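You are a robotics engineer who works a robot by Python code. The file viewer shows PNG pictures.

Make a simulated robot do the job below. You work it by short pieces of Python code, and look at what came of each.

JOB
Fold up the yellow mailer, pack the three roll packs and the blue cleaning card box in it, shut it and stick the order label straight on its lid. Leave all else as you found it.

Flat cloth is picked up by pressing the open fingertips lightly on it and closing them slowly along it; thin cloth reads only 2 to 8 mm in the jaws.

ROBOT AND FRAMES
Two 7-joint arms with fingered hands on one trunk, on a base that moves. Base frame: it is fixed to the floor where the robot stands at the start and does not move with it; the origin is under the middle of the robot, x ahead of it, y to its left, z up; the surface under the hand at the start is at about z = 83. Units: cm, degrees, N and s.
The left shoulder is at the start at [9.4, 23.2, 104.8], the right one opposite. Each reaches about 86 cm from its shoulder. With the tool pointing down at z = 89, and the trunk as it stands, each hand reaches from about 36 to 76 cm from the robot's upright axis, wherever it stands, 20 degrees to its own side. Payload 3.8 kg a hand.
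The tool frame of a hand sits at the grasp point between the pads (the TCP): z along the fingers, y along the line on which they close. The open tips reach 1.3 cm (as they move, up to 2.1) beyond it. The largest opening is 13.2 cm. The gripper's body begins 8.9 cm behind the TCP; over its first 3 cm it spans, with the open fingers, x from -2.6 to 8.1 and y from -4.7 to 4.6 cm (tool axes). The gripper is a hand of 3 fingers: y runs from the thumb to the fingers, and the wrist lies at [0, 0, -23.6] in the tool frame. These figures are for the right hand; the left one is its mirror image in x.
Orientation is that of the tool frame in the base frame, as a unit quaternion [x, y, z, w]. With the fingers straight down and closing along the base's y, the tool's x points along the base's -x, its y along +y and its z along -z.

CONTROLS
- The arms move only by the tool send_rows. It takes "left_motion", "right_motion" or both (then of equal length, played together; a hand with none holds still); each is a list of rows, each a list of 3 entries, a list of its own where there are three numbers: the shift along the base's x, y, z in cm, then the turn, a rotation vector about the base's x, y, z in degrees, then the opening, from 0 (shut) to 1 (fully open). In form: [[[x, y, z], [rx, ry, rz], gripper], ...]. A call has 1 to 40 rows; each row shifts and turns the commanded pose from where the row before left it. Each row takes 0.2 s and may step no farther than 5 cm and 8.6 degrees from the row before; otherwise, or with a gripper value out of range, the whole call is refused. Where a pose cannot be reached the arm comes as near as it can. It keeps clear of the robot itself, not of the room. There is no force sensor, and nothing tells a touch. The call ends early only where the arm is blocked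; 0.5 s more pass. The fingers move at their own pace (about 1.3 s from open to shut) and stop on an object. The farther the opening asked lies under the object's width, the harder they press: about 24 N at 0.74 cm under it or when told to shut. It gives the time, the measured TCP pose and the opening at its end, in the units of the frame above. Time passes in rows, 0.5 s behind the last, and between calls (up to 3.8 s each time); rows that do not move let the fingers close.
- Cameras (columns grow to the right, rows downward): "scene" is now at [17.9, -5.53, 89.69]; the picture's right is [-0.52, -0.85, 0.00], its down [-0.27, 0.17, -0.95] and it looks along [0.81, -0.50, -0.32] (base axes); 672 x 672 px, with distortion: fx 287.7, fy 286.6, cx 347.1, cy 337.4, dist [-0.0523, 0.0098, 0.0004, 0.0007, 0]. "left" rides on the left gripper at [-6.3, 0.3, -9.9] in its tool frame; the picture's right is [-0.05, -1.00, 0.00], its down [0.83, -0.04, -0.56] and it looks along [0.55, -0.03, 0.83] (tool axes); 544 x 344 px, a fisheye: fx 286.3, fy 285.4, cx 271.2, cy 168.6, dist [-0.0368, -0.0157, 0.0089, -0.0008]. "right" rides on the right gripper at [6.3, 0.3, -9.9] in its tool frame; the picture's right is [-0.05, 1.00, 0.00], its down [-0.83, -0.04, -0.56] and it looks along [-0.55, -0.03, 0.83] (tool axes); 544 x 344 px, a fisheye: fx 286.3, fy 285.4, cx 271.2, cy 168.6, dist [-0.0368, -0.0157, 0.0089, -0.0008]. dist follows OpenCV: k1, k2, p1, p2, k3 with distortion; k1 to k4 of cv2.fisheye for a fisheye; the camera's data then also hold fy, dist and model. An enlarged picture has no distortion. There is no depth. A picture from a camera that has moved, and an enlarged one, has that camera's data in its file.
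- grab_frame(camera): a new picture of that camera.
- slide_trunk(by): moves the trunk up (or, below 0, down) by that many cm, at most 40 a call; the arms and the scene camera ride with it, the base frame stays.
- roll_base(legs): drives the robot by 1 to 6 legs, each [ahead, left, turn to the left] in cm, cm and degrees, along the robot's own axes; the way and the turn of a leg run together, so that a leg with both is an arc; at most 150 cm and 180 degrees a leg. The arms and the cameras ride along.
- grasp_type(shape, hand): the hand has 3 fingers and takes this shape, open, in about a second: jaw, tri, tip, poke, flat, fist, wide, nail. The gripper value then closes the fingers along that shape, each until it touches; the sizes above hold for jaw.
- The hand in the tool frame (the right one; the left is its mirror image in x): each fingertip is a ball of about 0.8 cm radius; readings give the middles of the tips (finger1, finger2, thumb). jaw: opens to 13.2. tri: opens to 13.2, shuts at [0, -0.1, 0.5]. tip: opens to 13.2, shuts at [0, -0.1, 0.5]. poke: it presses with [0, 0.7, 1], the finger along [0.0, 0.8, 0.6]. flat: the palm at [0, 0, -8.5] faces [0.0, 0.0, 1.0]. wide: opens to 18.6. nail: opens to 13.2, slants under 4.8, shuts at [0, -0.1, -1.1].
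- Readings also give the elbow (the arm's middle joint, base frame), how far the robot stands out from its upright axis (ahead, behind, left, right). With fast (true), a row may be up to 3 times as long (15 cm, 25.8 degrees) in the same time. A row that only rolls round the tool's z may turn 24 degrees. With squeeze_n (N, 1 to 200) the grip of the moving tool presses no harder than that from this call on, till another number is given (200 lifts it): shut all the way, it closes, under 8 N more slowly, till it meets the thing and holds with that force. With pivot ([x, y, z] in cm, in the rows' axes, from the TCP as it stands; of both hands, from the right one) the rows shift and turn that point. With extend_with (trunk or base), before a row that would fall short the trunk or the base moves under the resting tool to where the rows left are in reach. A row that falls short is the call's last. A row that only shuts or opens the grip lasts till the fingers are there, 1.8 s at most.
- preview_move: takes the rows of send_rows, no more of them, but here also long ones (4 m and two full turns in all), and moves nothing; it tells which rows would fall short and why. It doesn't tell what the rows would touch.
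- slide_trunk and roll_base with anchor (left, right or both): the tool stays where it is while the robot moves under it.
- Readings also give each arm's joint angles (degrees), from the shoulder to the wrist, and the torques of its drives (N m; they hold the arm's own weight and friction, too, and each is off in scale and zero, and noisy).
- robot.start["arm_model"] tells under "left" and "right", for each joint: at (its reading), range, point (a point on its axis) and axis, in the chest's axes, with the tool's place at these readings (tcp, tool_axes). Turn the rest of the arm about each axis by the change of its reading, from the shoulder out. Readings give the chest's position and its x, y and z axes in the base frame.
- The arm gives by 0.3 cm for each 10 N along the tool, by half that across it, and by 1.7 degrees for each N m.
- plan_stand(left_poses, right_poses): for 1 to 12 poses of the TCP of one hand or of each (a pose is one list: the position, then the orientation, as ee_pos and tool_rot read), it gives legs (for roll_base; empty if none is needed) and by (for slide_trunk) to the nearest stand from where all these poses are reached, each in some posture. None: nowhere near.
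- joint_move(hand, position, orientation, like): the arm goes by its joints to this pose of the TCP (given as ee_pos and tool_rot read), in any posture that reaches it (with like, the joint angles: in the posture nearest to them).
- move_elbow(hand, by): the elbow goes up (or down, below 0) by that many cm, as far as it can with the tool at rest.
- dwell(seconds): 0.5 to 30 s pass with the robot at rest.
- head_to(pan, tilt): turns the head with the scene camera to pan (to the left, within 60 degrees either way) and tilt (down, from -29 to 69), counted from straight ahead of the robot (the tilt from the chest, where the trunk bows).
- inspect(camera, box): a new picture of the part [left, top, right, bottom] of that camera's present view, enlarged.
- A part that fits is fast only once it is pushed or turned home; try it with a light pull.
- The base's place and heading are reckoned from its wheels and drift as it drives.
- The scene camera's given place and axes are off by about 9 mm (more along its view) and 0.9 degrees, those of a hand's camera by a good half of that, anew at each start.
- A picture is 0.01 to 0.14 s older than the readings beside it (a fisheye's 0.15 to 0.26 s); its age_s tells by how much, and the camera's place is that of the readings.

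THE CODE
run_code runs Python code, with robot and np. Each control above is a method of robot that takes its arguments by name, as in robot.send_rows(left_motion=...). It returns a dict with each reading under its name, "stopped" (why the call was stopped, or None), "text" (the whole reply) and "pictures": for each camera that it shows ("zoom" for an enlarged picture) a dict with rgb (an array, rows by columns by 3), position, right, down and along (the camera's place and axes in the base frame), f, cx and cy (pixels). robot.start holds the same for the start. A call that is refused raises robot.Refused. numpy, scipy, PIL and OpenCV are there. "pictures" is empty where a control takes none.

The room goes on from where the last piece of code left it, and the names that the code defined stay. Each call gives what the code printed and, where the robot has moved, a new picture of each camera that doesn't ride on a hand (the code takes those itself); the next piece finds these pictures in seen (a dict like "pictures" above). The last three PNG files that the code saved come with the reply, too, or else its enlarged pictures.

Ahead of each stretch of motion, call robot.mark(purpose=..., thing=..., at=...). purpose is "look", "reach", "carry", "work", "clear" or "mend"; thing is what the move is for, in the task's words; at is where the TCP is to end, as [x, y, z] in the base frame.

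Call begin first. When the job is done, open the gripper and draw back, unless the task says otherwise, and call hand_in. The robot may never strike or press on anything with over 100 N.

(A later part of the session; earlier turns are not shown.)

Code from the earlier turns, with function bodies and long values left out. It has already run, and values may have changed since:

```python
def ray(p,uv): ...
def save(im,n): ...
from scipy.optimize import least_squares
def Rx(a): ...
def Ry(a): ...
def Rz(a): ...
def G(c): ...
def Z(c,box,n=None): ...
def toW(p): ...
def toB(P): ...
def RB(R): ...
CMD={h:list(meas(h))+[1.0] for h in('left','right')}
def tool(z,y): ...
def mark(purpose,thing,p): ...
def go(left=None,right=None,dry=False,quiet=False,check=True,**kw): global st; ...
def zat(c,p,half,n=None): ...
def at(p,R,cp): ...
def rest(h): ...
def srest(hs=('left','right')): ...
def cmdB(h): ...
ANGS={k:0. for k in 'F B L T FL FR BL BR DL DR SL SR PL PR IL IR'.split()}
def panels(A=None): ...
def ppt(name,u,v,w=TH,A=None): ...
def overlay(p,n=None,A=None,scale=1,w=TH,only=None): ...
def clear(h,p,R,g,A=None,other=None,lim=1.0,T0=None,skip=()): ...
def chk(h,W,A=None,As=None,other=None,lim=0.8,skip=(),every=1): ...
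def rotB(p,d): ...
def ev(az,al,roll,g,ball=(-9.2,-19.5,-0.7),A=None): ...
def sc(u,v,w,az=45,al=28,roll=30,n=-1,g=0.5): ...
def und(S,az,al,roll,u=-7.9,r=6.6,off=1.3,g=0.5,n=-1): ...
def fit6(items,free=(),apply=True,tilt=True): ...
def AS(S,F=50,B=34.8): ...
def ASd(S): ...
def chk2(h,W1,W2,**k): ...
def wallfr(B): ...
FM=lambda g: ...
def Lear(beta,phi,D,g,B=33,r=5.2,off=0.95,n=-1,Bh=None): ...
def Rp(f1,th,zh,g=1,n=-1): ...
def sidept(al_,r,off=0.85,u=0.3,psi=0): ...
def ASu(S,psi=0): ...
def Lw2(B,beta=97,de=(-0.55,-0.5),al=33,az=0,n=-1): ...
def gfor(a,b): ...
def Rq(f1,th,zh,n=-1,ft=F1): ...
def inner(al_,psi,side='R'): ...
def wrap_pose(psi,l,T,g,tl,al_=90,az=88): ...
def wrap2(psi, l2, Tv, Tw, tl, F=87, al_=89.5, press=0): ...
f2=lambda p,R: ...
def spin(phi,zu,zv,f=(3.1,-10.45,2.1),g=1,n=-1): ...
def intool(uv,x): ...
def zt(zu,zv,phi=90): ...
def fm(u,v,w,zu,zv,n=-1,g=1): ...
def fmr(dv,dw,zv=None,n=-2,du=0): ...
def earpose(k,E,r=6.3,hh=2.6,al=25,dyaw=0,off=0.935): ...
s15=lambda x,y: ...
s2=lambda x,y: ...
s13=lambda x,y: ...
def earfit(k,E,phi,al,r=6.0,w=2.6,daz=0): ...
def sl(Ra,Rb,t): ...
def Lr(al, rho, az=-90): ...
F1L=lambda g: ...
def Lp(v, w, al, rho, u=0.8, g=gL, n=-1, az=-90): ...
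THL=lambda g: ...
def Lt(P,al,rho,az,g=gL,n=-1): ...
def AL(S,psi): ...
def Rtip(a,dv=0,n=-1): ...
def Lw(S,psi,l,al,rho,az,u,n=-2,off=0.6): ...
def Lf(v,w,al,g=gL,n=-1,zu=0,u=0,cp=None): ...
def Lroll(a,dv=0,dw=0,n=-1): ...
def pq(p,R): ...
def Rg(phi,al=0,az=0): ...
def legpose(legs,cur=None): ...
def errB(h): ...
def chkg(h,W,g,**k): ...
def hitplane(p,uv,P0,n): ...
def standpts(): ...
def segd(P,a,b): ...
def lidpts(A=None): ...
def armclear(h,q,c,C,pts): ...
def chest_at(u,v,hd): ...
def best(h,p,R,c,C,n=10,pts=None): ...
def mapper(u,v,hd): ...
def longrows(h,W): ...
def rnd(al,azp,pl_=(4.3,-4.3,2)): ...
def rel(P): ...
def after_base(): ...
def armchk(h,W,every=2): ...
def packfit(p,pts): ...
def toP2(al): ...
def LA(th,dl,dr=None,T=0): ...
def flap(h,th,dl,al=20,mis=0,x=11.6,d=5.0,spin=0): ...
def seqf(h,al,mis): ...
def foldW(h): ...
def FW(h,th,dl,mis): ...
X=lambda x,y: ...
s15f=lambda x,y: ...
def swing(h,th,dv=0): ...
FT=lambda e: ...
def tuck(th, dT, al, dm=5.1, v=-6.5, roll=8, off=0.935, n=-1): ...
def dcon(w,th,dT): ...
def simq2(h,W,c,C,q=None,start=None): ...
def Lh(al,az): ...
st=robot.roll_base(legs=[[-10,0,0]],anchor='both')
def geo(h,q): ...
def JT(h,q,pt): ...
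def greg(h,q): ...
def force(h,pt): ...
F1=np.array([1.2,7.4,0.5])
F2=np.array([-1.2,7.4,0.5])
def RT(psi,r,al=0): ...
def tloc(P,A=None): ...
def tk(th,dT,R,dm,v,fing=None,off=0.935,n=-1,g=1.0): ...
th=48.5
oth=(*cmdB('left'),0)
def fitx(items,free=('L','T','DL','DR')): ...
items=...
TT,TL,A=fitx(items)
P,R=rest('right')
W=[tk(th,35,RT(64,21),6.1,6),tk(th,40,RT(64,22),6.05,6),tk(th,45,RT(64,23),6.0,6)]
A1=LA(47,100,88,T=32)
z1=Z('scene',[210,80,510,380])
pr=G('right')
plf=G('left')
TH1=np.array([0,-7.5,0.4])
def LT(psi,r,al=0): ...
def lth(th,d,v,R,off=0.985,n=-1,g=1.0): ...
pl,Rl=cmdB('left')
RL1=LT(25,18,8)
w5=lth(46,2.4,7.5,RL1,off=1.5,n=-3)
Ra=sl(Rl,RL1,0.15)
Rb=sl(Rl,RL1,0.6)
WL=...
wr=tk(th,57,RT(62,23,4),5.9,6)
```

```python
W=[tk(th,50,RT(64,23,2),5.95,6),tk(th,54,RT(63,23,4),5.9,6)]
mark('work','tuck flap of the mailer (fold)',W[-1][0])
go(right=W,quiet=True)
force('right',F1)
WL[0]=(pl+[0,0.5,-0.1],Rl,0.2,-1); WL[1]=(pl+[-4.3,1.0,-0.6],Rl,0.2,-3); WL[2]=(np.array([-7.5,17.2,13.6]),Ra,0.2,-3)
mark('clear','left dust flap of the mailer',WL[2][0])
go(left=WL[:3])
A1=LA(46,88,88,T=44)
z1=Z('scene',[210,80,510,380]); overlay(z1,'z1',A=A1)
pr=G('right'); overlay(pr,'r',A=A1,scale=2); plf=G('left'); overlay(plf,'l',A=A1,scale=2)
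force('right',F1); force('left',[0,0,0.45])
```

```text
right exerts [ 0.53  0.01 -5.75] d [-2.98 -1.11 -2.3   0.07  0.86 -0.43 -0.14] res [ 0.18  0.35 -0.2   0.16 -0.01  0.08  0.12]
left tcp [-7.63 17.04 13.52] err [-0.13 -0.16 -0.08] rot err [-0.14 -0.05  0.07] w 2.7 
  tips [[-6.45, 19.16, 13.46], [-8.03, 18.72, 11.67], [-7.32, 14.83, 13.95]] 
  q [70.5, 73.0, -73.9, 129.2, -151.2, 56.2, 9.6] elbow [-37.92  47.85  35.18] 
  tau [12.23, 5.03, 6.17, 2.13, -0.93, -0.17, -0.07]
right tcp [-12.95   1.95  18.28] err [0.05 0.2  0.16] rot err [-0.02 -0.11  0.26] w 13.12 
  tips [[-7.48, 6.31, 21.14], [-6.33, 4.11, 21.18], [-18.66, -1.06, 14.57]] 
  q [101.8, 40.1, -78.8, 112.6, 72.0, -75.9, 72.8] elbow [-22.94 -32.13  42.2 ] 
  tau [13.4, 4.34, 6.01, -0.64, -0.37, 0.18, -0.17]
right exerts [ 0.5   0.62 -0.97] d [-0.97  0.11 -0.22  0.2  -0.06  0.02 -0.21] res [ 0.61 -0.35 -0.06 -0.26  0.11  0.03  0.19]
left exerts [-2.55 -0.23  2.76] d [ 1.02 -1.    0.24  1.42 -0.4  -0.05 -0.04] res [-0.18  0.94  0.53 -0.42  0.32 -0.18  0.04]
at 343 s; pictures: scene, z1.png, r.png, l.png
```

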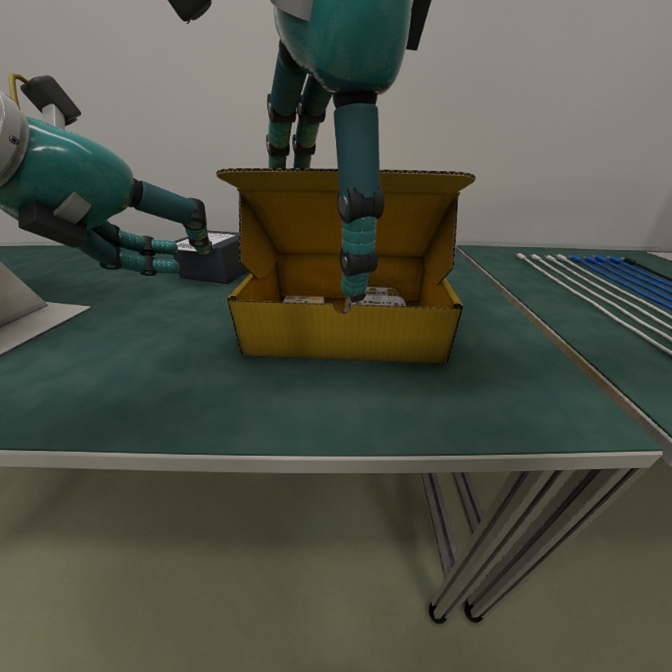

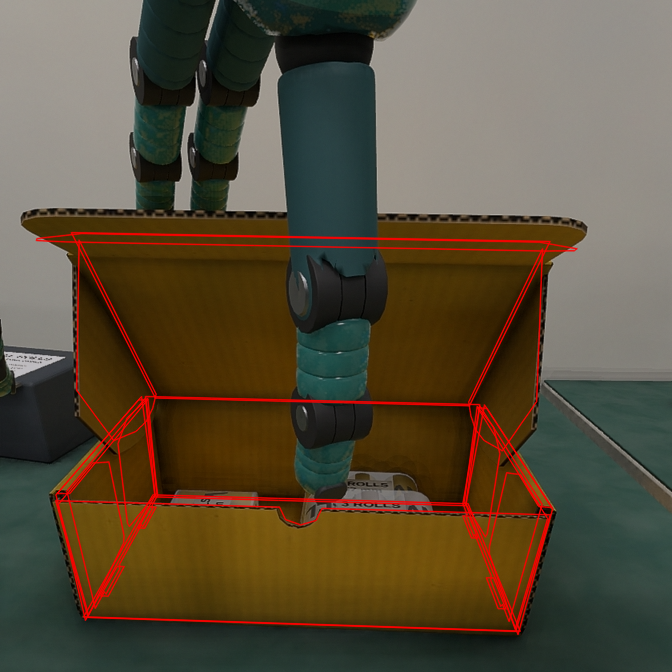

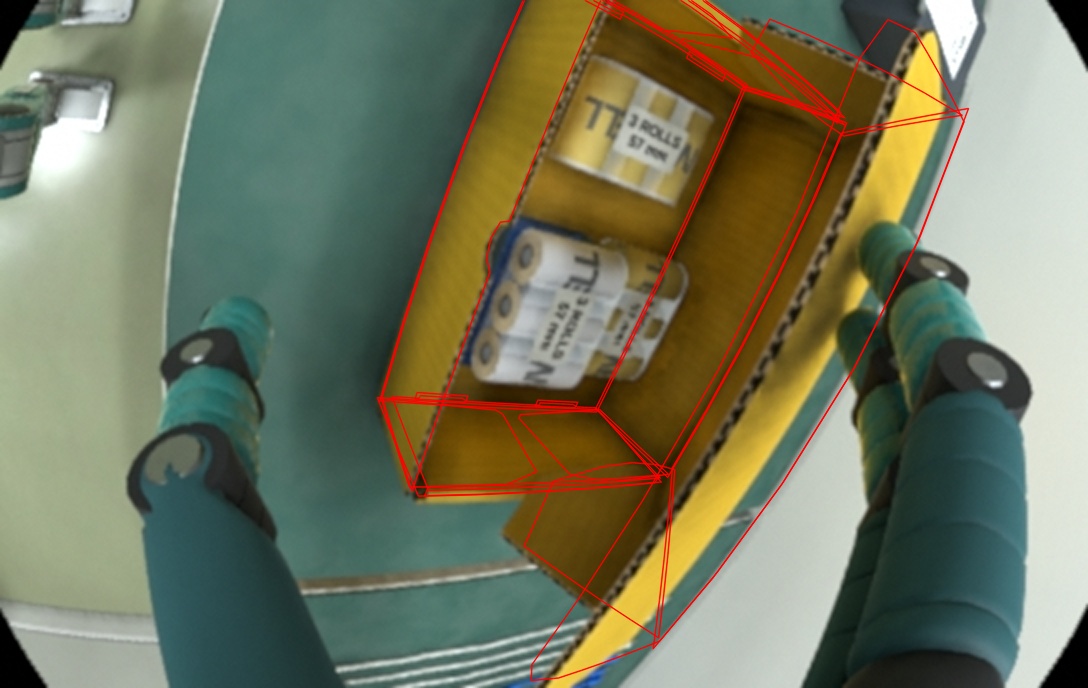

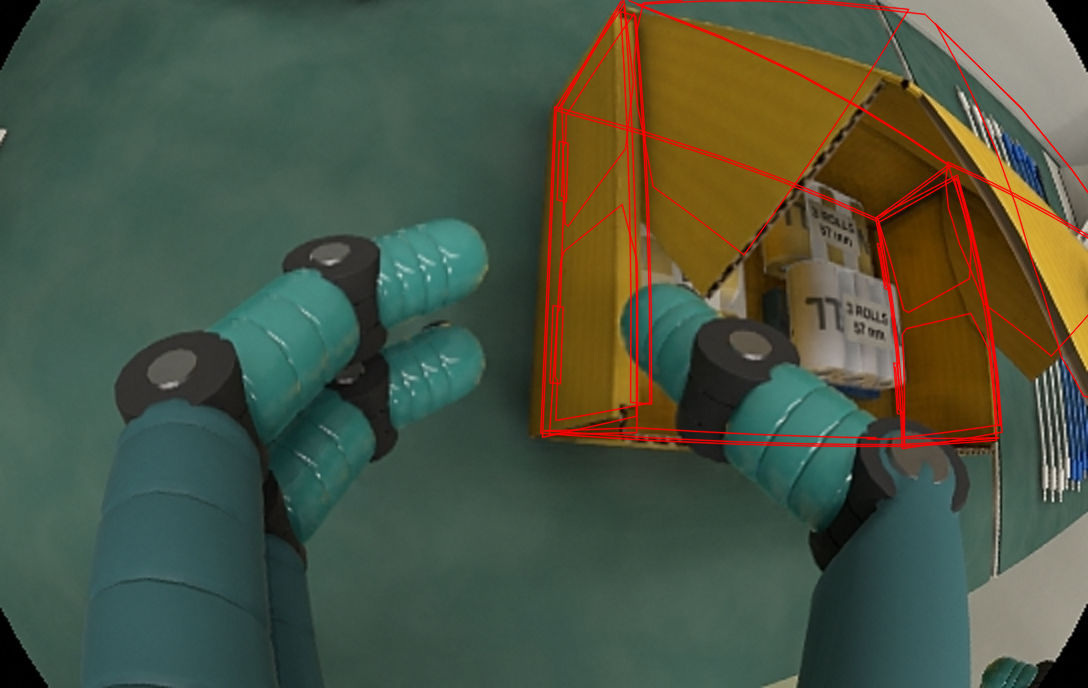

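```python
save(z1['rgb'],'z1'); zl=Z('left',[290,0,480,190],'zl')
```

```text
at 343 s; pictures: z1.png, zl.png
```

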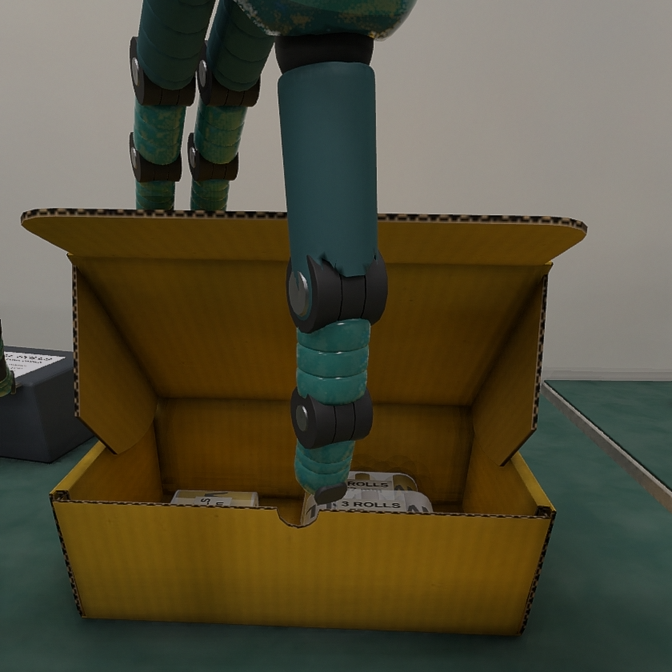

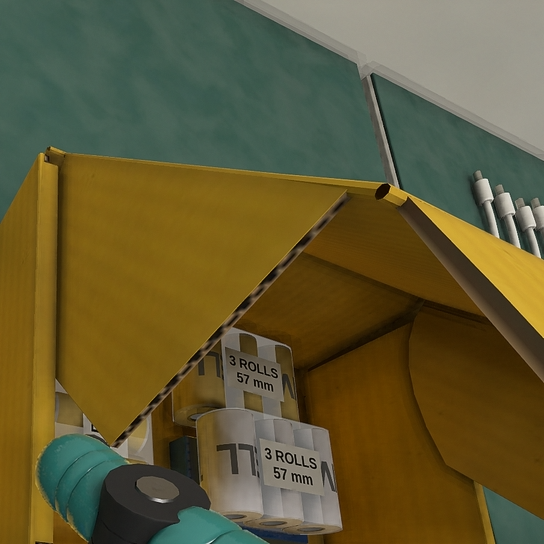

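```python
items=[(z1,(55,500),'F',-16.5,12.8,0.135),(z1,(551,517),'F',-16.5,-12.8,0.135),(z1,(86,616),'F',-8.42,12.8,0),(z1,(520,633),'F',-8.42,-12.8,0),(z1,(297,525),'F',-15.45,0,0.135),
(z1,(68,255),'L',33.05,12.05,0.135),(z1,(552,264),'L',33.05,-12.05,0.135),(z1,(160,398),'L',16.5,11.9),(z1,(473,406),'L',16.5,-11.9),
(z1,(534,427),'DR',29.9,-19.2,0.135),(z1,(501,464),'DR',23.8,-19.2,0.135),(z1,(117,454),'DL',23.8,19.2,0.135),(z1,(76,416),'DL',29.9,19.2,0.135),
(z1,(22,225),'T',38.6,11.55,0.135),(z1,(586,234),'T',38.6,-11.55,0.135),(z1,(45,212),'T',40.7,9.5,0.135),(z1,(558,220),'T',40.7,-9.5,0.135),
(pr,s2(504,535),'DR',29.9,-19.2,0.135),(pr,s2(418,495),'F',-16.5,-12.8,0.135),(zl,(115,445),'DL',29.9,19.2,0.135),(zl,(348,194),'DL',32.4,12.05,0.135),(zl,(383,191),'L',33.05,12.05,0.135),(zl,(448,467),'DR',23.8,-19.2,0.27)]
fit6(items,free=('L','T','DL','DR'),apply=True,tilt=False)
th0=180-ANGS['B']-ANGS['L']; print(th0)
P,R=rest('right'); print([tloc(toB(P+R@np.array(t))).round(2) for t in st['right_fingertips'][:2]]); srest()
o,D=ray(zl,(115,445)); 
for k,uv in(((29.9,19.2),(115,445)),((32.4,12.05),(348,194))):
    o,D=ray(zl,uv); X=toW(ppt('DL',*k,0.135)); d=X-o; print(ppt('DL',*k,0.135),'seen-model',-RB(np.eye(3))@(d-D[0]*(d@D[0])))
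overlay(G('left'),'l',scale=2);overlay(G('right'),'r',scale=2)
```

```text
d pose [-0.12 -0.07 -0.25] lift,roll,pitch [ 0. -0.  0.] {'L': 56.7, 'T': 22.6, 'DL': 88.3, 'DR': 88.6} 
 res [0.11 0.05 0.27 0.22 0.21 0.11 0.15 0.15 0.31 0.19 0.12 0.14 0.12 0.14 0.13 0.28 0.08 0.42 0.63 0.29 0.36 0.23 0.9 ]
40.56560833599502
[array([ 4.77,  5.93, -0.73]), array([ 3.68,  3.73, -1.12])]
left rest [-7.78 17.24 13.42] err [-0.32  0.01 -0.18] rot [-0.16 -0.19  0.18] tips [[-6.61, 19.36, 13.36], [-8.19, 18.91, 11.57], [-7.45, 15.03, 13.85]]
right rest [-12.86   1.57  18.33] err [ 0.03 -0.19  0.21] rot [ 0.12 -0.19  0.11] tips [[-7.4, 5.93, 21.21], [-6.24, 3.73, 21.24], [-18.55, -1.44, 14.61]]
[-5.38 12.26 11.43] seen-model [-0.25  0.05 -0.14]
[-2.63 12.05 18.49] seen-model [-0.2  -0.02 -0.29]
at 343 s; pictures: l.png, r.png
```

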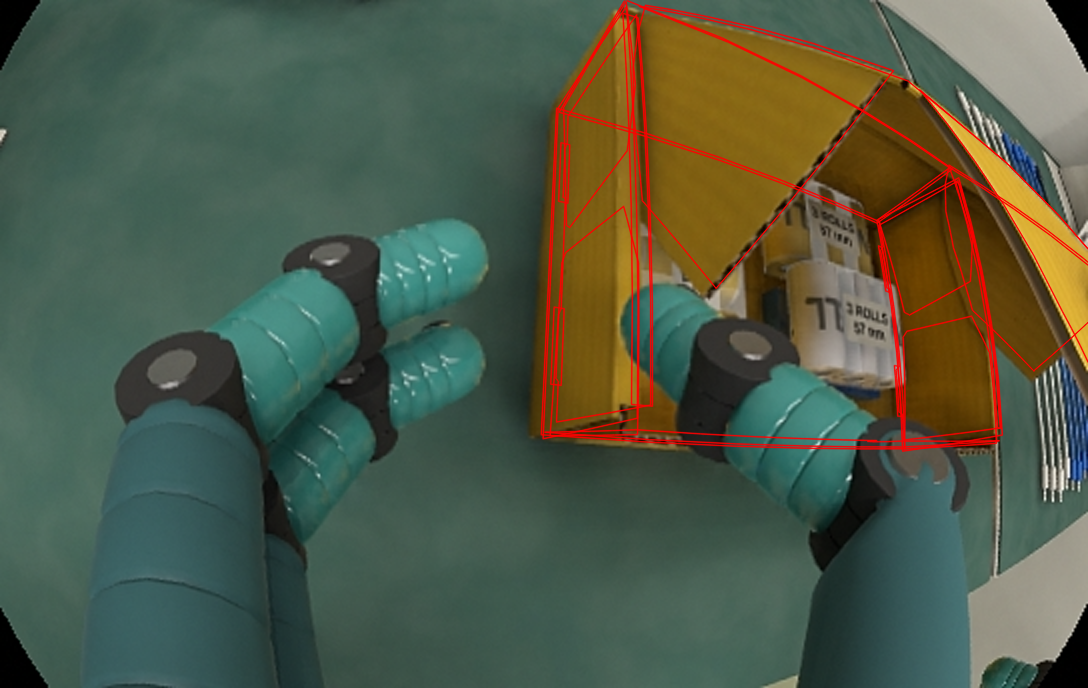

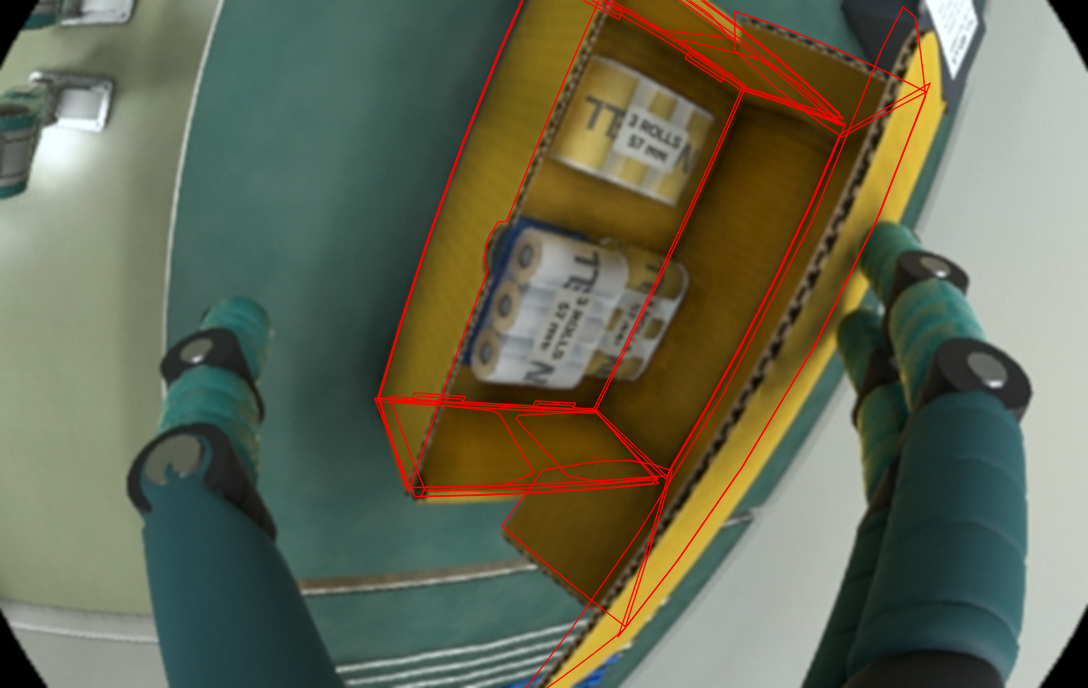

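```python
def lidf(th):
    t=np.radians(th); return np.array([-np.cos(t),0,np.sin(t)]),np.array([np.sin(t),0,np.cos(t)])
vv=np.array([0,1.,0])
def LG(th,beta,gam):
    e,n=lidf(th); b,g_=np.radians([beta,gam])
    y=n*np.cos(b)-vv*np.sin(b); z0=-vv*np.cos(b)-n*np.sin(b); z=z0*np.cos(g_)-e*np.sin(g_); return tool(z,y)
def thumb(g): return np.array([0,-0.9-6.6*g,0.4])
def fing(g,x=0): return np.array([x,0.8+6.6*g,0.5])
def gpose(th,g,gap=0,out=0,back=0.9,beta=9,gam=28,n=-1):
    e,nn=lidf(th); R=LG(th,beta,gam); c=ppt('DL',29.9-back,19.2,0.135,LA(th,88.5))+[-0.15,0,-0.1]
    return (at(c-nn*(0.85+gap)+vv*(out-0.35),R,thumb(g)),R,g,n)
th0=40.6
wg=gpose(th0,0.56); wi=gpose(th0,0.67,gap=0.35,back=0.6,n=-3); wh=gpose(th0,0.67,gap=0.35,back=0.3,out=3.0,n=-8)
print(wg); print('thumb',wg[0]+wg[1]@thumb(.56),'fingers',[wg[0]+wg[1]@fing(.56,x) for x in(1.2,-1.2)])
oth=(*cmdB('right'),1)
chk('left',[wh,wi,wg],A=LA(th0,88.5,T=23),other=oth,lim=1.2)
go(left=[wh,wi,wg],dry=True); armchk('left',[wh,wi,wg],2)
for T in(60,90,100,105): print(T,clear('left',wg[0],wg[1],0.56,LA(th0,88.5,T=T),lim=3).get('T'))
```

```text
(array([-2.55, 11.52, 13.72]), array([[ 0.72,  0.64,  0.27],
       [ 0.46, -0.16, -0.87],
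       [-0.52,  0.75, -0.41]]), 0.56, -1)
thumb [-5.4  11.89 10.11] fingers [array([ 1.33, 10.93, 16.27]), array([-0.39,  9.82, 17.51])]
left 12 [-3.1 14.6 14.3] {'L': ('f1tip', 1.12), 'DL': ('f1tip', 1.13)}
left 13 [-2.8 14.4 14.4] {'L': ('f1tip', 0.94), 'DL': ('f1tip', 1.03)}
left 14 [-2.7 13.4 14.3] {'L': ('f1tip', 0.86), 'DL': ('f1tip', 1.02), 'SL': ('thtip', 1.09), 'PL': ('thtip', 1.02)}
left 15 [-2.6 12.4 14.3] {'L': ('f1tip', 0.86), 'DL': ('thtip', 0.62), 'SL': ('thtip', 0.87), 'PL': ('thtip', 0.73), 'IL': ('thtip', 0.89)}
left 16 [-2.5 11.4 14.2] {'L': ('f1tip', 0.86), 'DL': ('thtip', 0.54), 'SL': ('thd', 0.96), 'PL': ('thtip', 0.7), 'IL': ('thtip', 0.79)}
left 17 [-2.6 11.5 13.7] {'L': ('f1tip', -0.23), 'DL': ('thtip', 0.19), 'SL': ('thd', 0.94), 'PL': ('thtip', 0.76), 'IL': ('thtip', 0.86)}
18 rows; every row is in reach
0 [  69.   75.  -75.  129. -156.   50.    5.] [-39.  48.  35.] stand [25.  20.6] lid [21.8  5.8] 0.0
2 [  62.   76.  -70.  127. -163.   38.   -9.] [-41.  49.  33.] stand [23.2 20.5] lid [21.4  5. ] 0.0
4 [  54.   76.  -63.  122. -163.   25.  -29.] [-42.  50.  32.] stand [20.4 20.5] lid [21.1  4.2] 0.0
6 [  58.   77.  -68.  115. -163.    9.  -43.] [-42.  50.  33.] stand [16.9 18.1] lid [20.9  3.2] 0.0
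8 [  67.   77.  -80.  107. -163.   -7.  -54.] [-40.  49.  35.] stand [13.3 14.5] lid [20.9  2.2] 0.0
10 [  78.   74.  -93.   97. -163.  -22.  -65.] [-38.  47.  37.] stand [ 9.9 11.2] lid [21.2  1.8] 0.0
12 [  88.   69. -106.   87. -163.  -36.  -75.] [-35.  45.  39.] stand [7.3 8.5] lid [21.3  2.1] 0.0
14 [  92.   65. -111.   83. -163.  -41.  -80.] [-33.  43.  40.] stand [7.2 8.4] lid [19.2  1.3] 0.0
16 [  93.   63. -110.   83. -162.  -38.  -80.] [-32.  42.  40.] stand [ 9.  10.2] lid [17.9  0.5] 0.0
60 ('f1d', 1.71)
90 ('f1d', 1.65)
100 ('f1d', 1.63)
105 ('f1d', 1.63)
at 343 s; pictures: scene
```

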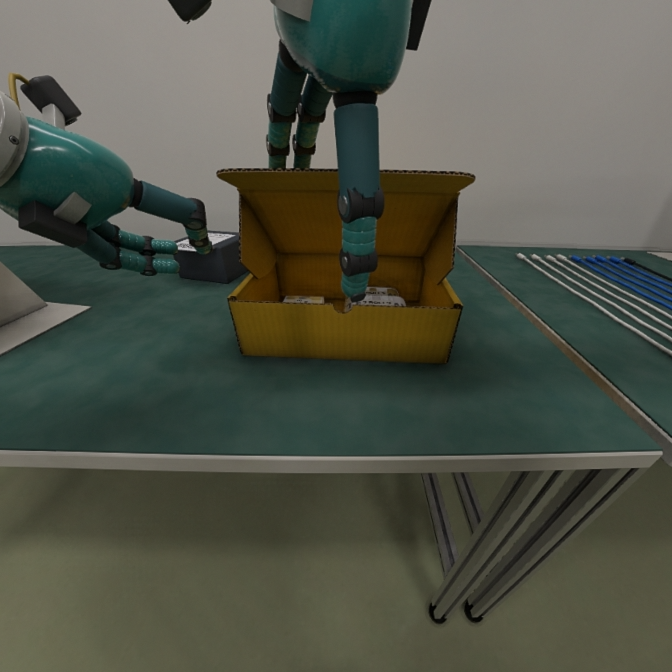

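```python
mark('reach','lid of the mailer',wh[0])
go(left=[wh])
plf=G('left'); overlay(plf,'l',scale=2)
zl=zat('left',ppt('DL',29.9,17,0.135),110,'zl')
srest(['left'])
```

```text
left tcp [-2.7  14.51 14.37] err [ 0.07  0.1  -0.02] rot err [0.09 0.1  0.12] w 8.44 
  tips [[-0.09, 12.67, 18.69], [1.54, 13.8, 17.29], [-6.0, 15.01, 10.21]] 
  q [97.7, 63.3, -120.7, 81.3, -153.4, -44.3, -86.2] elbow [-32.17  42.08  41.67] 
  tau [16.91, 4.27, 5.83, -0.21, 0.4, -0.39, 0.02]
right tcp [-12.84   1.96  18.27] err [0.05 0.21 0.15] rot err [-0.02 -0.11  0.26] w 13.12 
  tips [[-7.4, 6.26, 21.09], [-6.23, 4.15, 21.17], [-18.54, -1.07, 14.56]] 
  q [101.7, 40.1, -78.9, 112.5, 72.0, -75.8, 72.7] elbow [-22.68 -32.16  42.2 ] 
  tau [13.72, 4.65, 5.78, -0.59, -0.21, -0.01, -0.11]
left rest [-2.77 14.92 14.21] err [-0.    0.52 -0.19] rot [0.05 0.09 0.16] tips [[-0.17, 13.09, 18.52], [1.47, 14.22, 17.13], [-6.08, 15.42, 10.05]]
at 346 s; pictures: scene, l.png, zl.png
```

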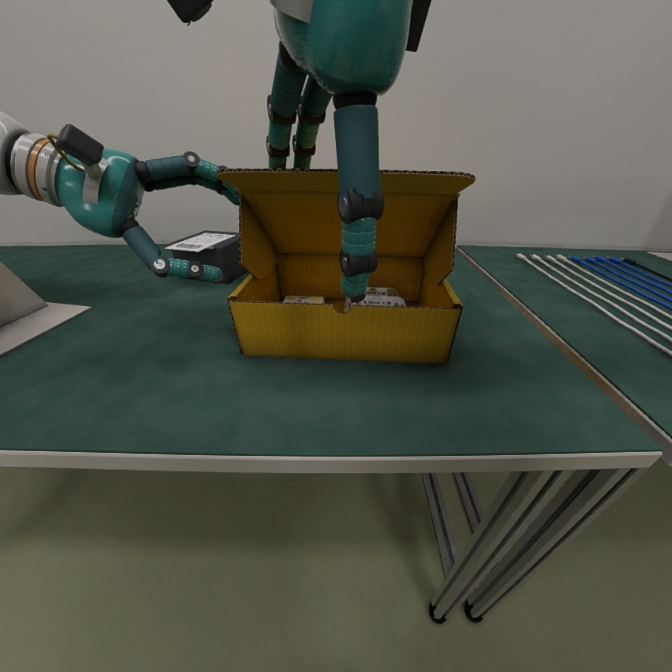

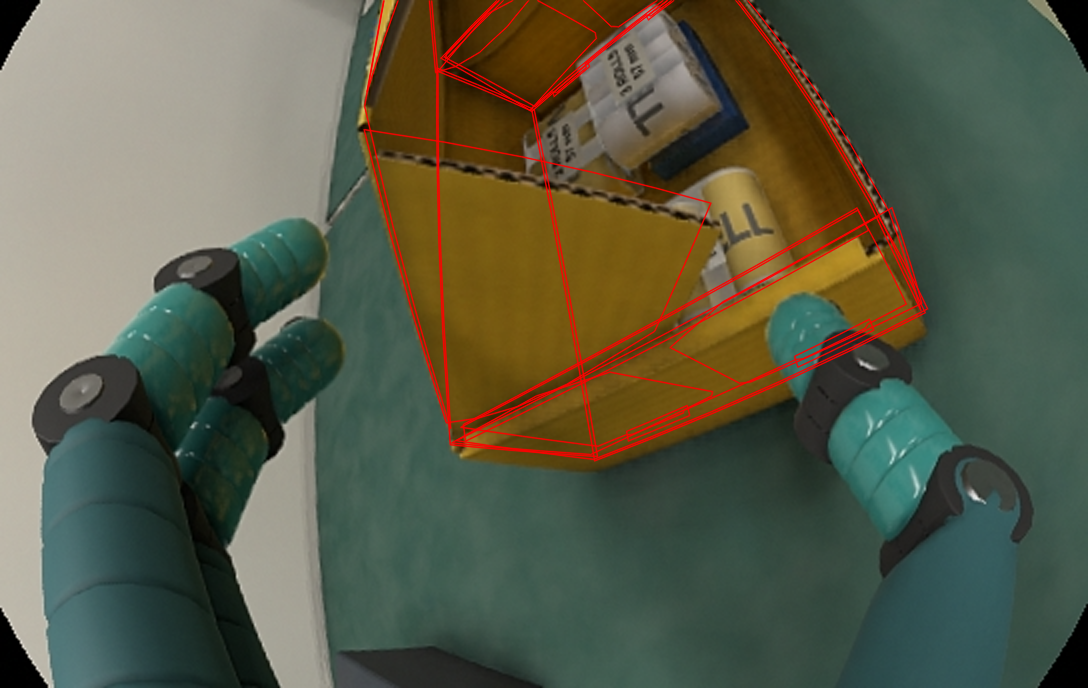

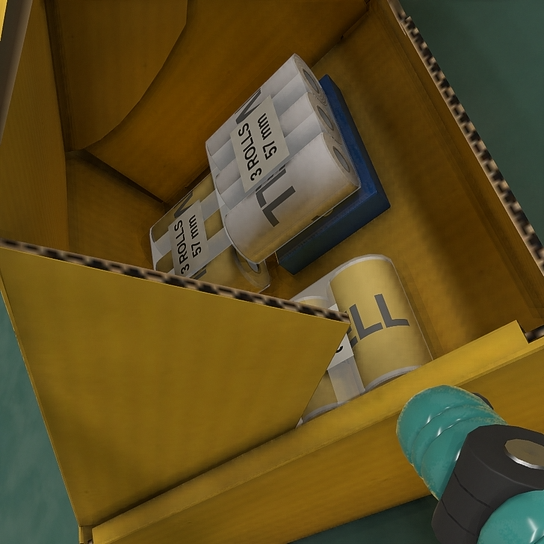

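```python
def relfit(h,items,A=None):
    Pn=panels(A)
    def f(x):
        r=[]
        for p,uv,k,u,v,w in items:
            P=toW((Pn[k][0]@[u,v,w,1])[:3]+x); o,D=ray(p,uv); d=P-o; r+=list((d-D[0]*(d@D[0]))*15/np.linalg.norm(d))
        return np.array(r)
    s=least_squares(f,np.zeros(3),loss='soft_l1',f_scale=0.15); P,R=rest(h); e=RB(np.eye(3))@(P-CMD[h][0])
    print('seen offset',s.x,'rest err',e,'-> in command frame',s.x-e,'res',np.linalg.norm(s.fun.reshape(-1,3),axis=1)); return s.x-e
dL=relfit('left',[(zl,(350,318),'DL',29.9,19.2,0.135),(plf,s2(378,155),'DL',32.4,12.05,0.135),(plf,s2(364,126),'L',33.05,12.05,0.135),(plf,s2(459,455),'SL',8.57,21.25,0),(plf,s2(597,472),'SL',8.57,13,0),(plf,s2(925,335),'SL',-8.57,13,0),(zl,(516,321),'PL',-8.15,21.95,0),(zl,(66,150),'L',16.5,-11.9,0.27)])
```

```text
seen offset [ 0.07  0.38 -0.3 ] rest err [-0.    0.52 -0.19] -> in command frame [ 0.07 -0.14 -0.11] res [0.03 0.12 0.14 0.1  0.03 0.31 0.43 0.28]
at 346 s; pictures: none, as the robot has not moved
```

```python
oL=np.array([0.2,-0.14,0.0])
wi=(wi[0]+oL,*wi[1:]); wg=(wg[0]+oL,*wg[1:])
mark('reach','lid of the mailer',wg[0])
go(left=[wi,(wg[0],wg[1],0.58,-2),(None,None,0.4,-1)],squeeze_n=10)
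plf=G('left'); overlay(plf,'l',scale=2)
zl=zat('left',ppt('DL',29.9,19,0.135),60,'zl')
z1=Z('scene',[170,120,350,300],'z1')
srest(['left'])
```

```text
left tcp [-2.15 11.26 13.79] err [ 0.2  -0.12  0.07] rot err [0.02 0.22 0.33] w 6.9 
  tips [[-0.07, 9.68, 17.38], [1.52, 10.78, 16.15], [-4.88, 11.6, 10.35]] 
  q [97.2, 60.4, -118.7, 82.4, -151.9, -40.0, -86.5] elbow [-31.11  40.95  41.22] 
  tau [16.47, 4.67, 5.26, -0.16, 0.25, -0.4, -0.1]
right tcp [-12.84   1.97  18.29] err [0.06 0.21 0.17] rot err [ 0.18 -0.29  0.21] w 13.12 
  tips [[-7.4, 6.25, 21.14], [-6.23, 4.13, 21.22], [-18.52, -1.05, 14.55]] 
  q [101.8, 40.1, -78.8, 112.5, 72.0, -75.8, 72.8] elbow [-22.68 -32.16  42.2 ] 
  tau [12.98, 4.29, 5.55, -0.82, -0.22, 0.08, -0.14]
left rest [-2.41 11.73 13.54] err [-0.06  0.35 -0.19] rot [0.01 0.28 0.34] tips [[-0.32, 10.15, 17.12], [1.26, 11.25, 15.89], [-5.15, 12.08, 10.1]]
at 348 s; pictures: scene, l.png, zl.png, z1.png
```

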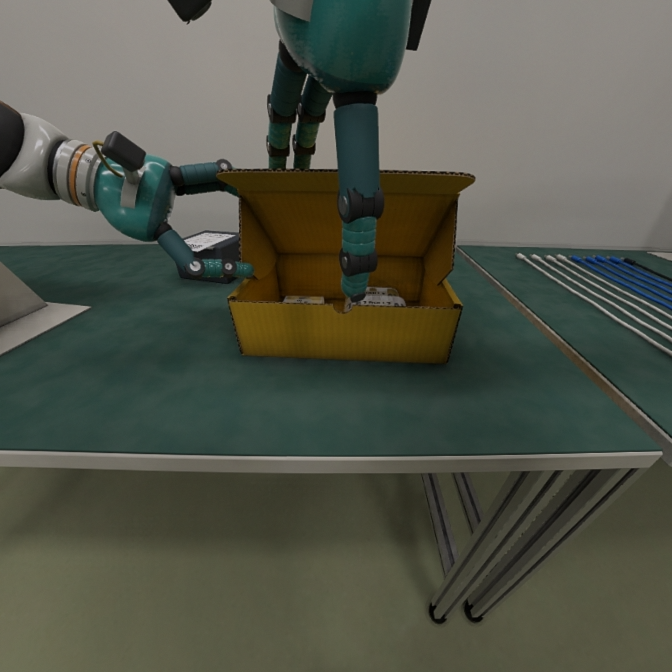

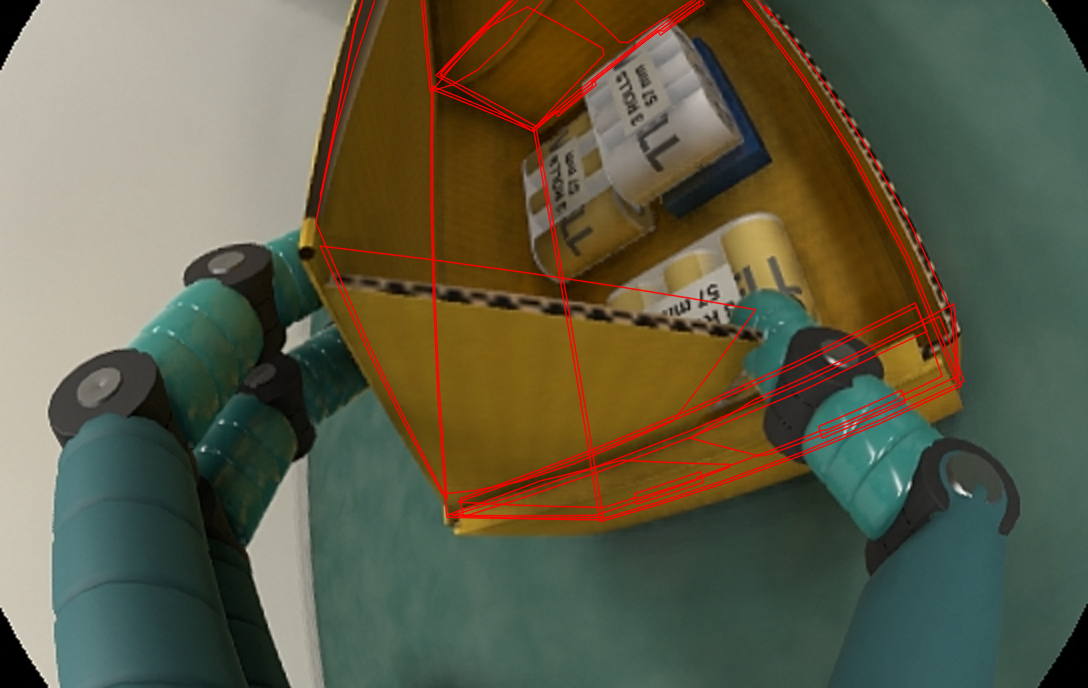

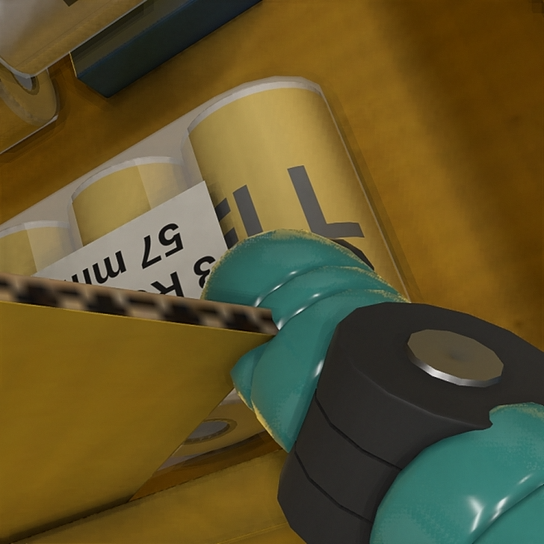

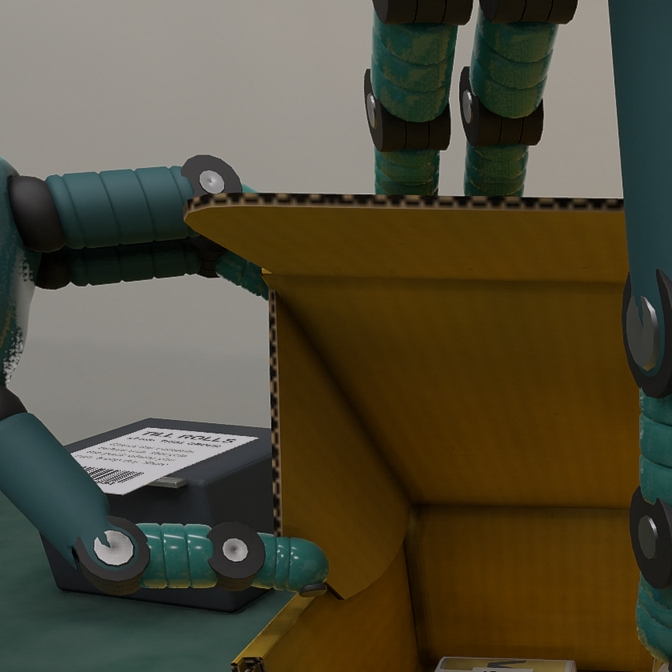

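```python
HGp=(panels()['L'][0]@[16.5,0,0.135,1])[:3]; print(HGp)
pG,RG=cmdB('left')
def Lsw(dth,p=None,R=None):
    p=pG if p is None else p; R=RG if R is None else R; Q=Ry(dth); return HGp+Q@(p-HGp),Q@R
print(Lsw(2.5)[0],pG)
th=42.3
W=[tk(41,13,RT(70,20,4),5.8,6,n=-1),tk(41.5,17,RT(76,20,4),6.7,6,n=-2),tk(th,28,RT(78,20,4),6.7,6),tk(th,39,RT(78,20,4),6.7,6),tk(th,50,RT(78,20,4),6.7,6),tk(th,60,RT(78,20,4),6.65,6),tk(th,70,RT(78,20,4),6.6,6),tk(th,78,RT(78,20,4),6.6,6)]
WLx=[(None,None,0.4,-3),(*Lsw(2.5),0.4,-3)]
oth=(*Lsw(2.5),0.52)
for w,T in zip(W,(18,18,22,31,42,52,62,70)): print(w[0],clear('right',w[0],w[1],1,LA(th,88.5,T=T),oth,1.2,skip=('T',)))
armchk('right',W,2)
mark('work','tuck flap of the mailer (fold)',W[-1][0])
go(left=WLx,right=W)
A1=LA(th,88.5,T=70)
z1=Z('scene',[170,110,510,450]); overlay(z1,'z1',A=A1)
pr=G('right'); overlay(pr,'r',A=A1,scale=2); plf=G('left'); overlay(plf,'l',A=A1,scale=2)
force('right',F2); srest()
```

```text
[9.44 0.   8.15]
[-2.1  11.38 14.23] [-2.35 11.38 13.72]
[-13.85   2.44  20.06] {}
[-15.12   3.11  20.23] {}
[-15.62   3.34  19.32] {}
[-15.99   3.34  18.08] {}
[-16.13   3.34  16.82] {}
[-16.01   3.34  15.74] {}
[-15.73   3.34  14.7 ] {}
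[-15.41   3.34  13.88] {}
0 [105.  37. -77. 110.  77. -81.  79.] [-22. -30.  44.] stand [47.  39.5] lid [30.8 12.4] 0.0
2 [106.  35. -77. 110.  78. -84.  88.] [-22. -29.  44.] stand [46.5 39.4] lid [31.5 13.1] 0.0
4 [105.  33. -79. 111.  75. -84.  93.] [-22. -28.  43.] stand [45.9 39. ] lid [30.  11.1] 0.0
6 [103.  32. -81. 111.  72. -83.  94.] [-22. -28.  42.] stand [45.3 38.6] lid [27.9  8.8] 0.0
8 [101.  31. -83. 110.  70. -81.  94.] [-22. -28.  41.] stand [44.7 38.1] lid [26.   6.8] 0.0
left tcp [-2.19 11.38 14.17] err [-0.1   0.01 -0.06] rot err [-0.   -0.01  0.09] w 6.92 
  tips [[-0.06, 9.74, 17.59], [1.56, 10.92, 16.25], [-5.17, 11.74, 10.83]] 
  q [98.6, 59.4, -120.3, 80.7, -152.5, -42.0, -82.9] elbow [-30.63  40.24  41.56] 
  tau [19.72, 4.2, 7.0, -0.74, 0.94, -0.94, 0.07]
right tcp [-15.42   3.27  14.28] err [-0.   -0.07  0.4 ] rot err [-0.01 -0.89 -0.17] w 13.14 
  tips [[-8.93, 5.93, 16.77], [-8.18, 3.62, 17.05], [-21.85, 1.92, 10.78]] 
  q [101.6, 31.4, -82.7, 110.7, 69.4, -81.5, 94.4] elbow [-22.05 -27.53  40.79] 
  tau [11.45, 3.03, 4.57, -0.83, 0.28, 0.28, -0.24]
right exerts [ 1.84  1.28 -6.06] d [-2.91 -1.33 -1.62 -0.29  0.6   0.23 -0.28] res [ 0.4   0.46 -0.21  0.14 -0.01  0.13  0.21]
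left rest [-2.05 11.77 13.92] err [ 0.05  0.4  -0.31] rot [0.03 0.03 0.2 ] tips [[0.09, 10.14, 17.34], [1.71, 11.31, 16.0], [-5.02, 12.13, 10.59]]
right rest [-15.22   3.12  14.2 ] err [ 0.2  -0.22  0.32] rot [-0.18 -0.88 -0.1 ] tips [[-8.73, 5.79, 16.68], [-7.98, 3.48, 16.98], [-21.64, 1.75, 10.71]]
at 351 s; pictures: scene, z1.png, r.png, l.png
```

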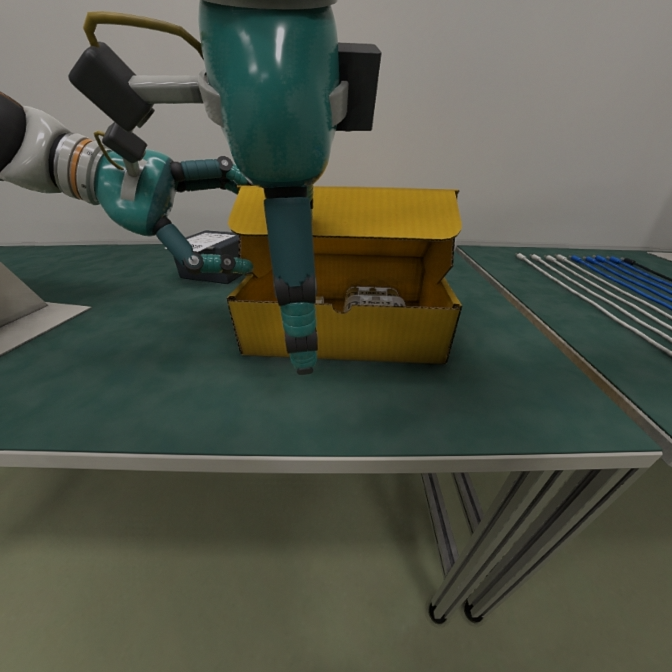

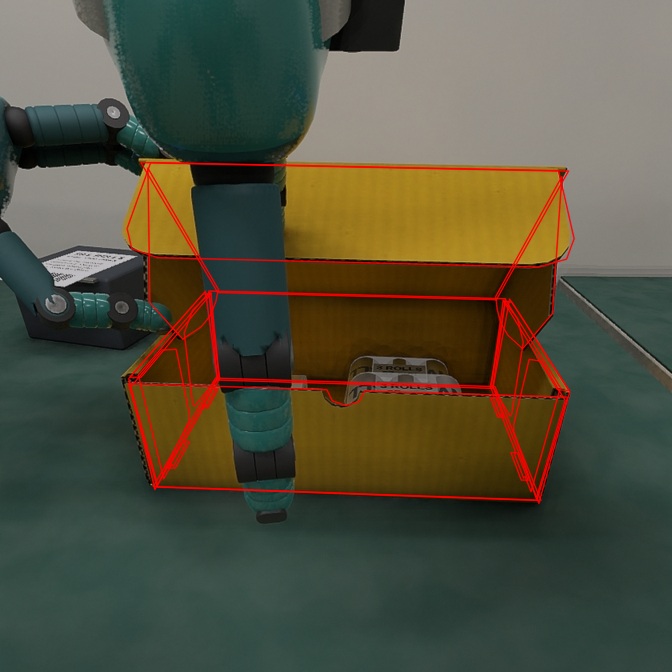

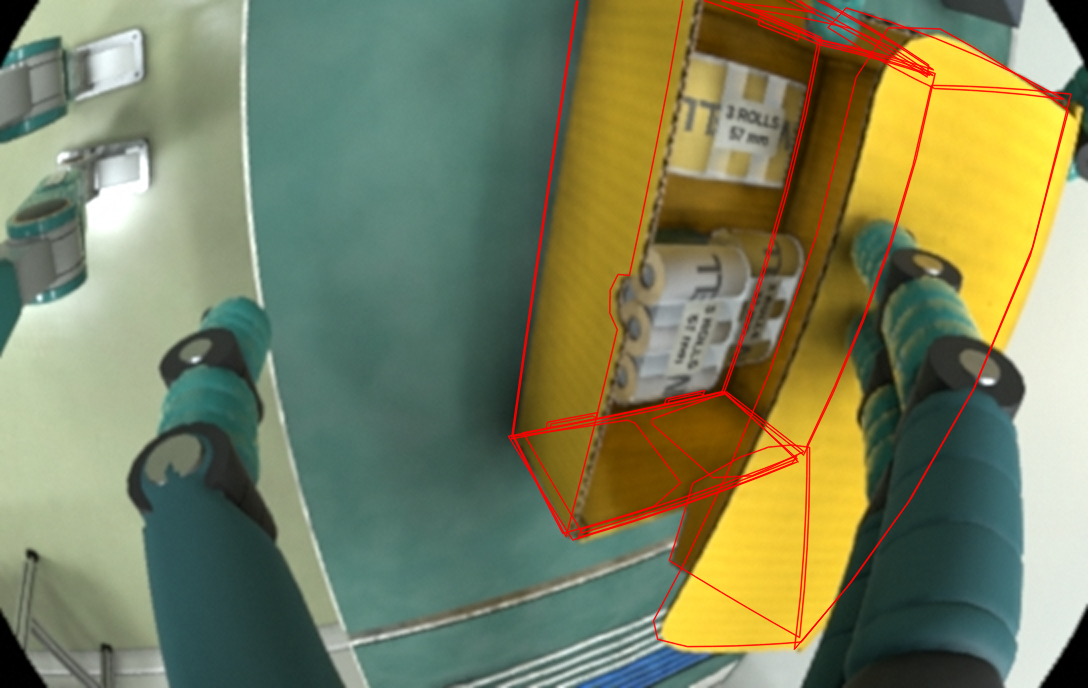

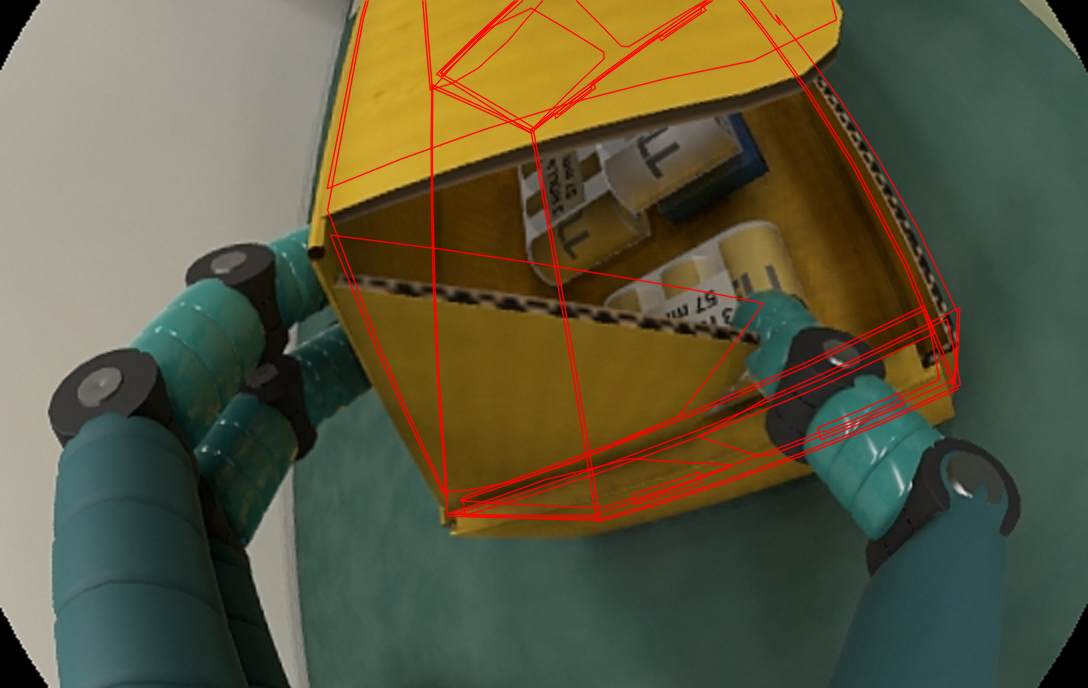

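```python
W=[tk(th,T,RT(78,20,4),6.6,6) for T in(87,96,105,114)]
for w,T in zip(W,(79,88,97,106)): print(w[0],clear('right',w[0],w[1],1,LA(th,88.5,T=T),oth,1.5,skip=('T',)))
mark('work','tuck flap of the mailer (fold)',W[-1][0])
go(right=W)
A1=LA(th,88.5,T=105)
z1=Z('scene',[170,110,510,450]); overlay(z1,'z1',A=A1)
pr=G('right'); overlay(pr,'r',A=A1,scale=2); plf=G('left'); overlay(plf,'l',A=A1,scale=2)
force('right',F2); srest()
```

```text
[-14.93   3.34  13.02] {}
[-14.32   3.34  12.22] {}
[-13.59   3.34  11.52] {}
[-12.75   3.34  10.94] {}
left tcp [-2.06 11.35 14.24] err [ 0.04 -0.02  0.01] rot err [-0.08 -0.01  0.21] w 6.92 
  tips [[0.08, 9.72, 17.66], [1.7, 10.9, 16.32], [-5.03, 11.7, 10.9]] 
  q [98.7, 59.4, -120.4, 80.6, -152.5, -42.1, -82.6] elbow [-30.8   40.27  41.61] 
  tau [17.87, 3.42, 5.48, 0.05, 0.2, -1.13, -0.03]
right tcp [-12.77   3.65  11.03] err [-0.01  0.3   0.09] rot err [-0.14 -0.58 -0.09] w 13.12 
  tips [[-6.25, 6.24, 13.57], [-6.09, 3.78, 13.16], [-19.21, 2.28, 7.57]] 
  q [98.4, 29.8, -84.7, 104.9, 66.5, -78.2, 90.5] elbow [-21.83 -27.4   38.46] 
  tau [13.02, 5.3, 5.42, -1.39, -0.51, 0.07, -0.15]
right exerts [ 4.18  0.74 -3.67] d [-1.82  0.97 -0.86 -1.1  -0.21  0.   -0.19] res [ 0.65 -0.37 -0.23 -0.11  0.01  0.04  0.17]
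left rest [-1.95 11.76 14.05] err [ 0.15  0.39 -0.18] rot [-0.04  0.11  0.23] tips [[0.19, 10.13, 17.47], [1.81, 11.31, 16.12], [-4.93, 12.12, 10.72]]
right rest [-12.69   3.43  11.07] err [0.07 0.08 0.14] rot [-0.23 -0.48 -0.04] tips [[-6.17, 6.03, 13.59], [-6.01, 3.57, 13.19], [-19.14, 2.04, 7.63]]
at 352 s; pictures: scene, z1.png, r.png, l.png
```

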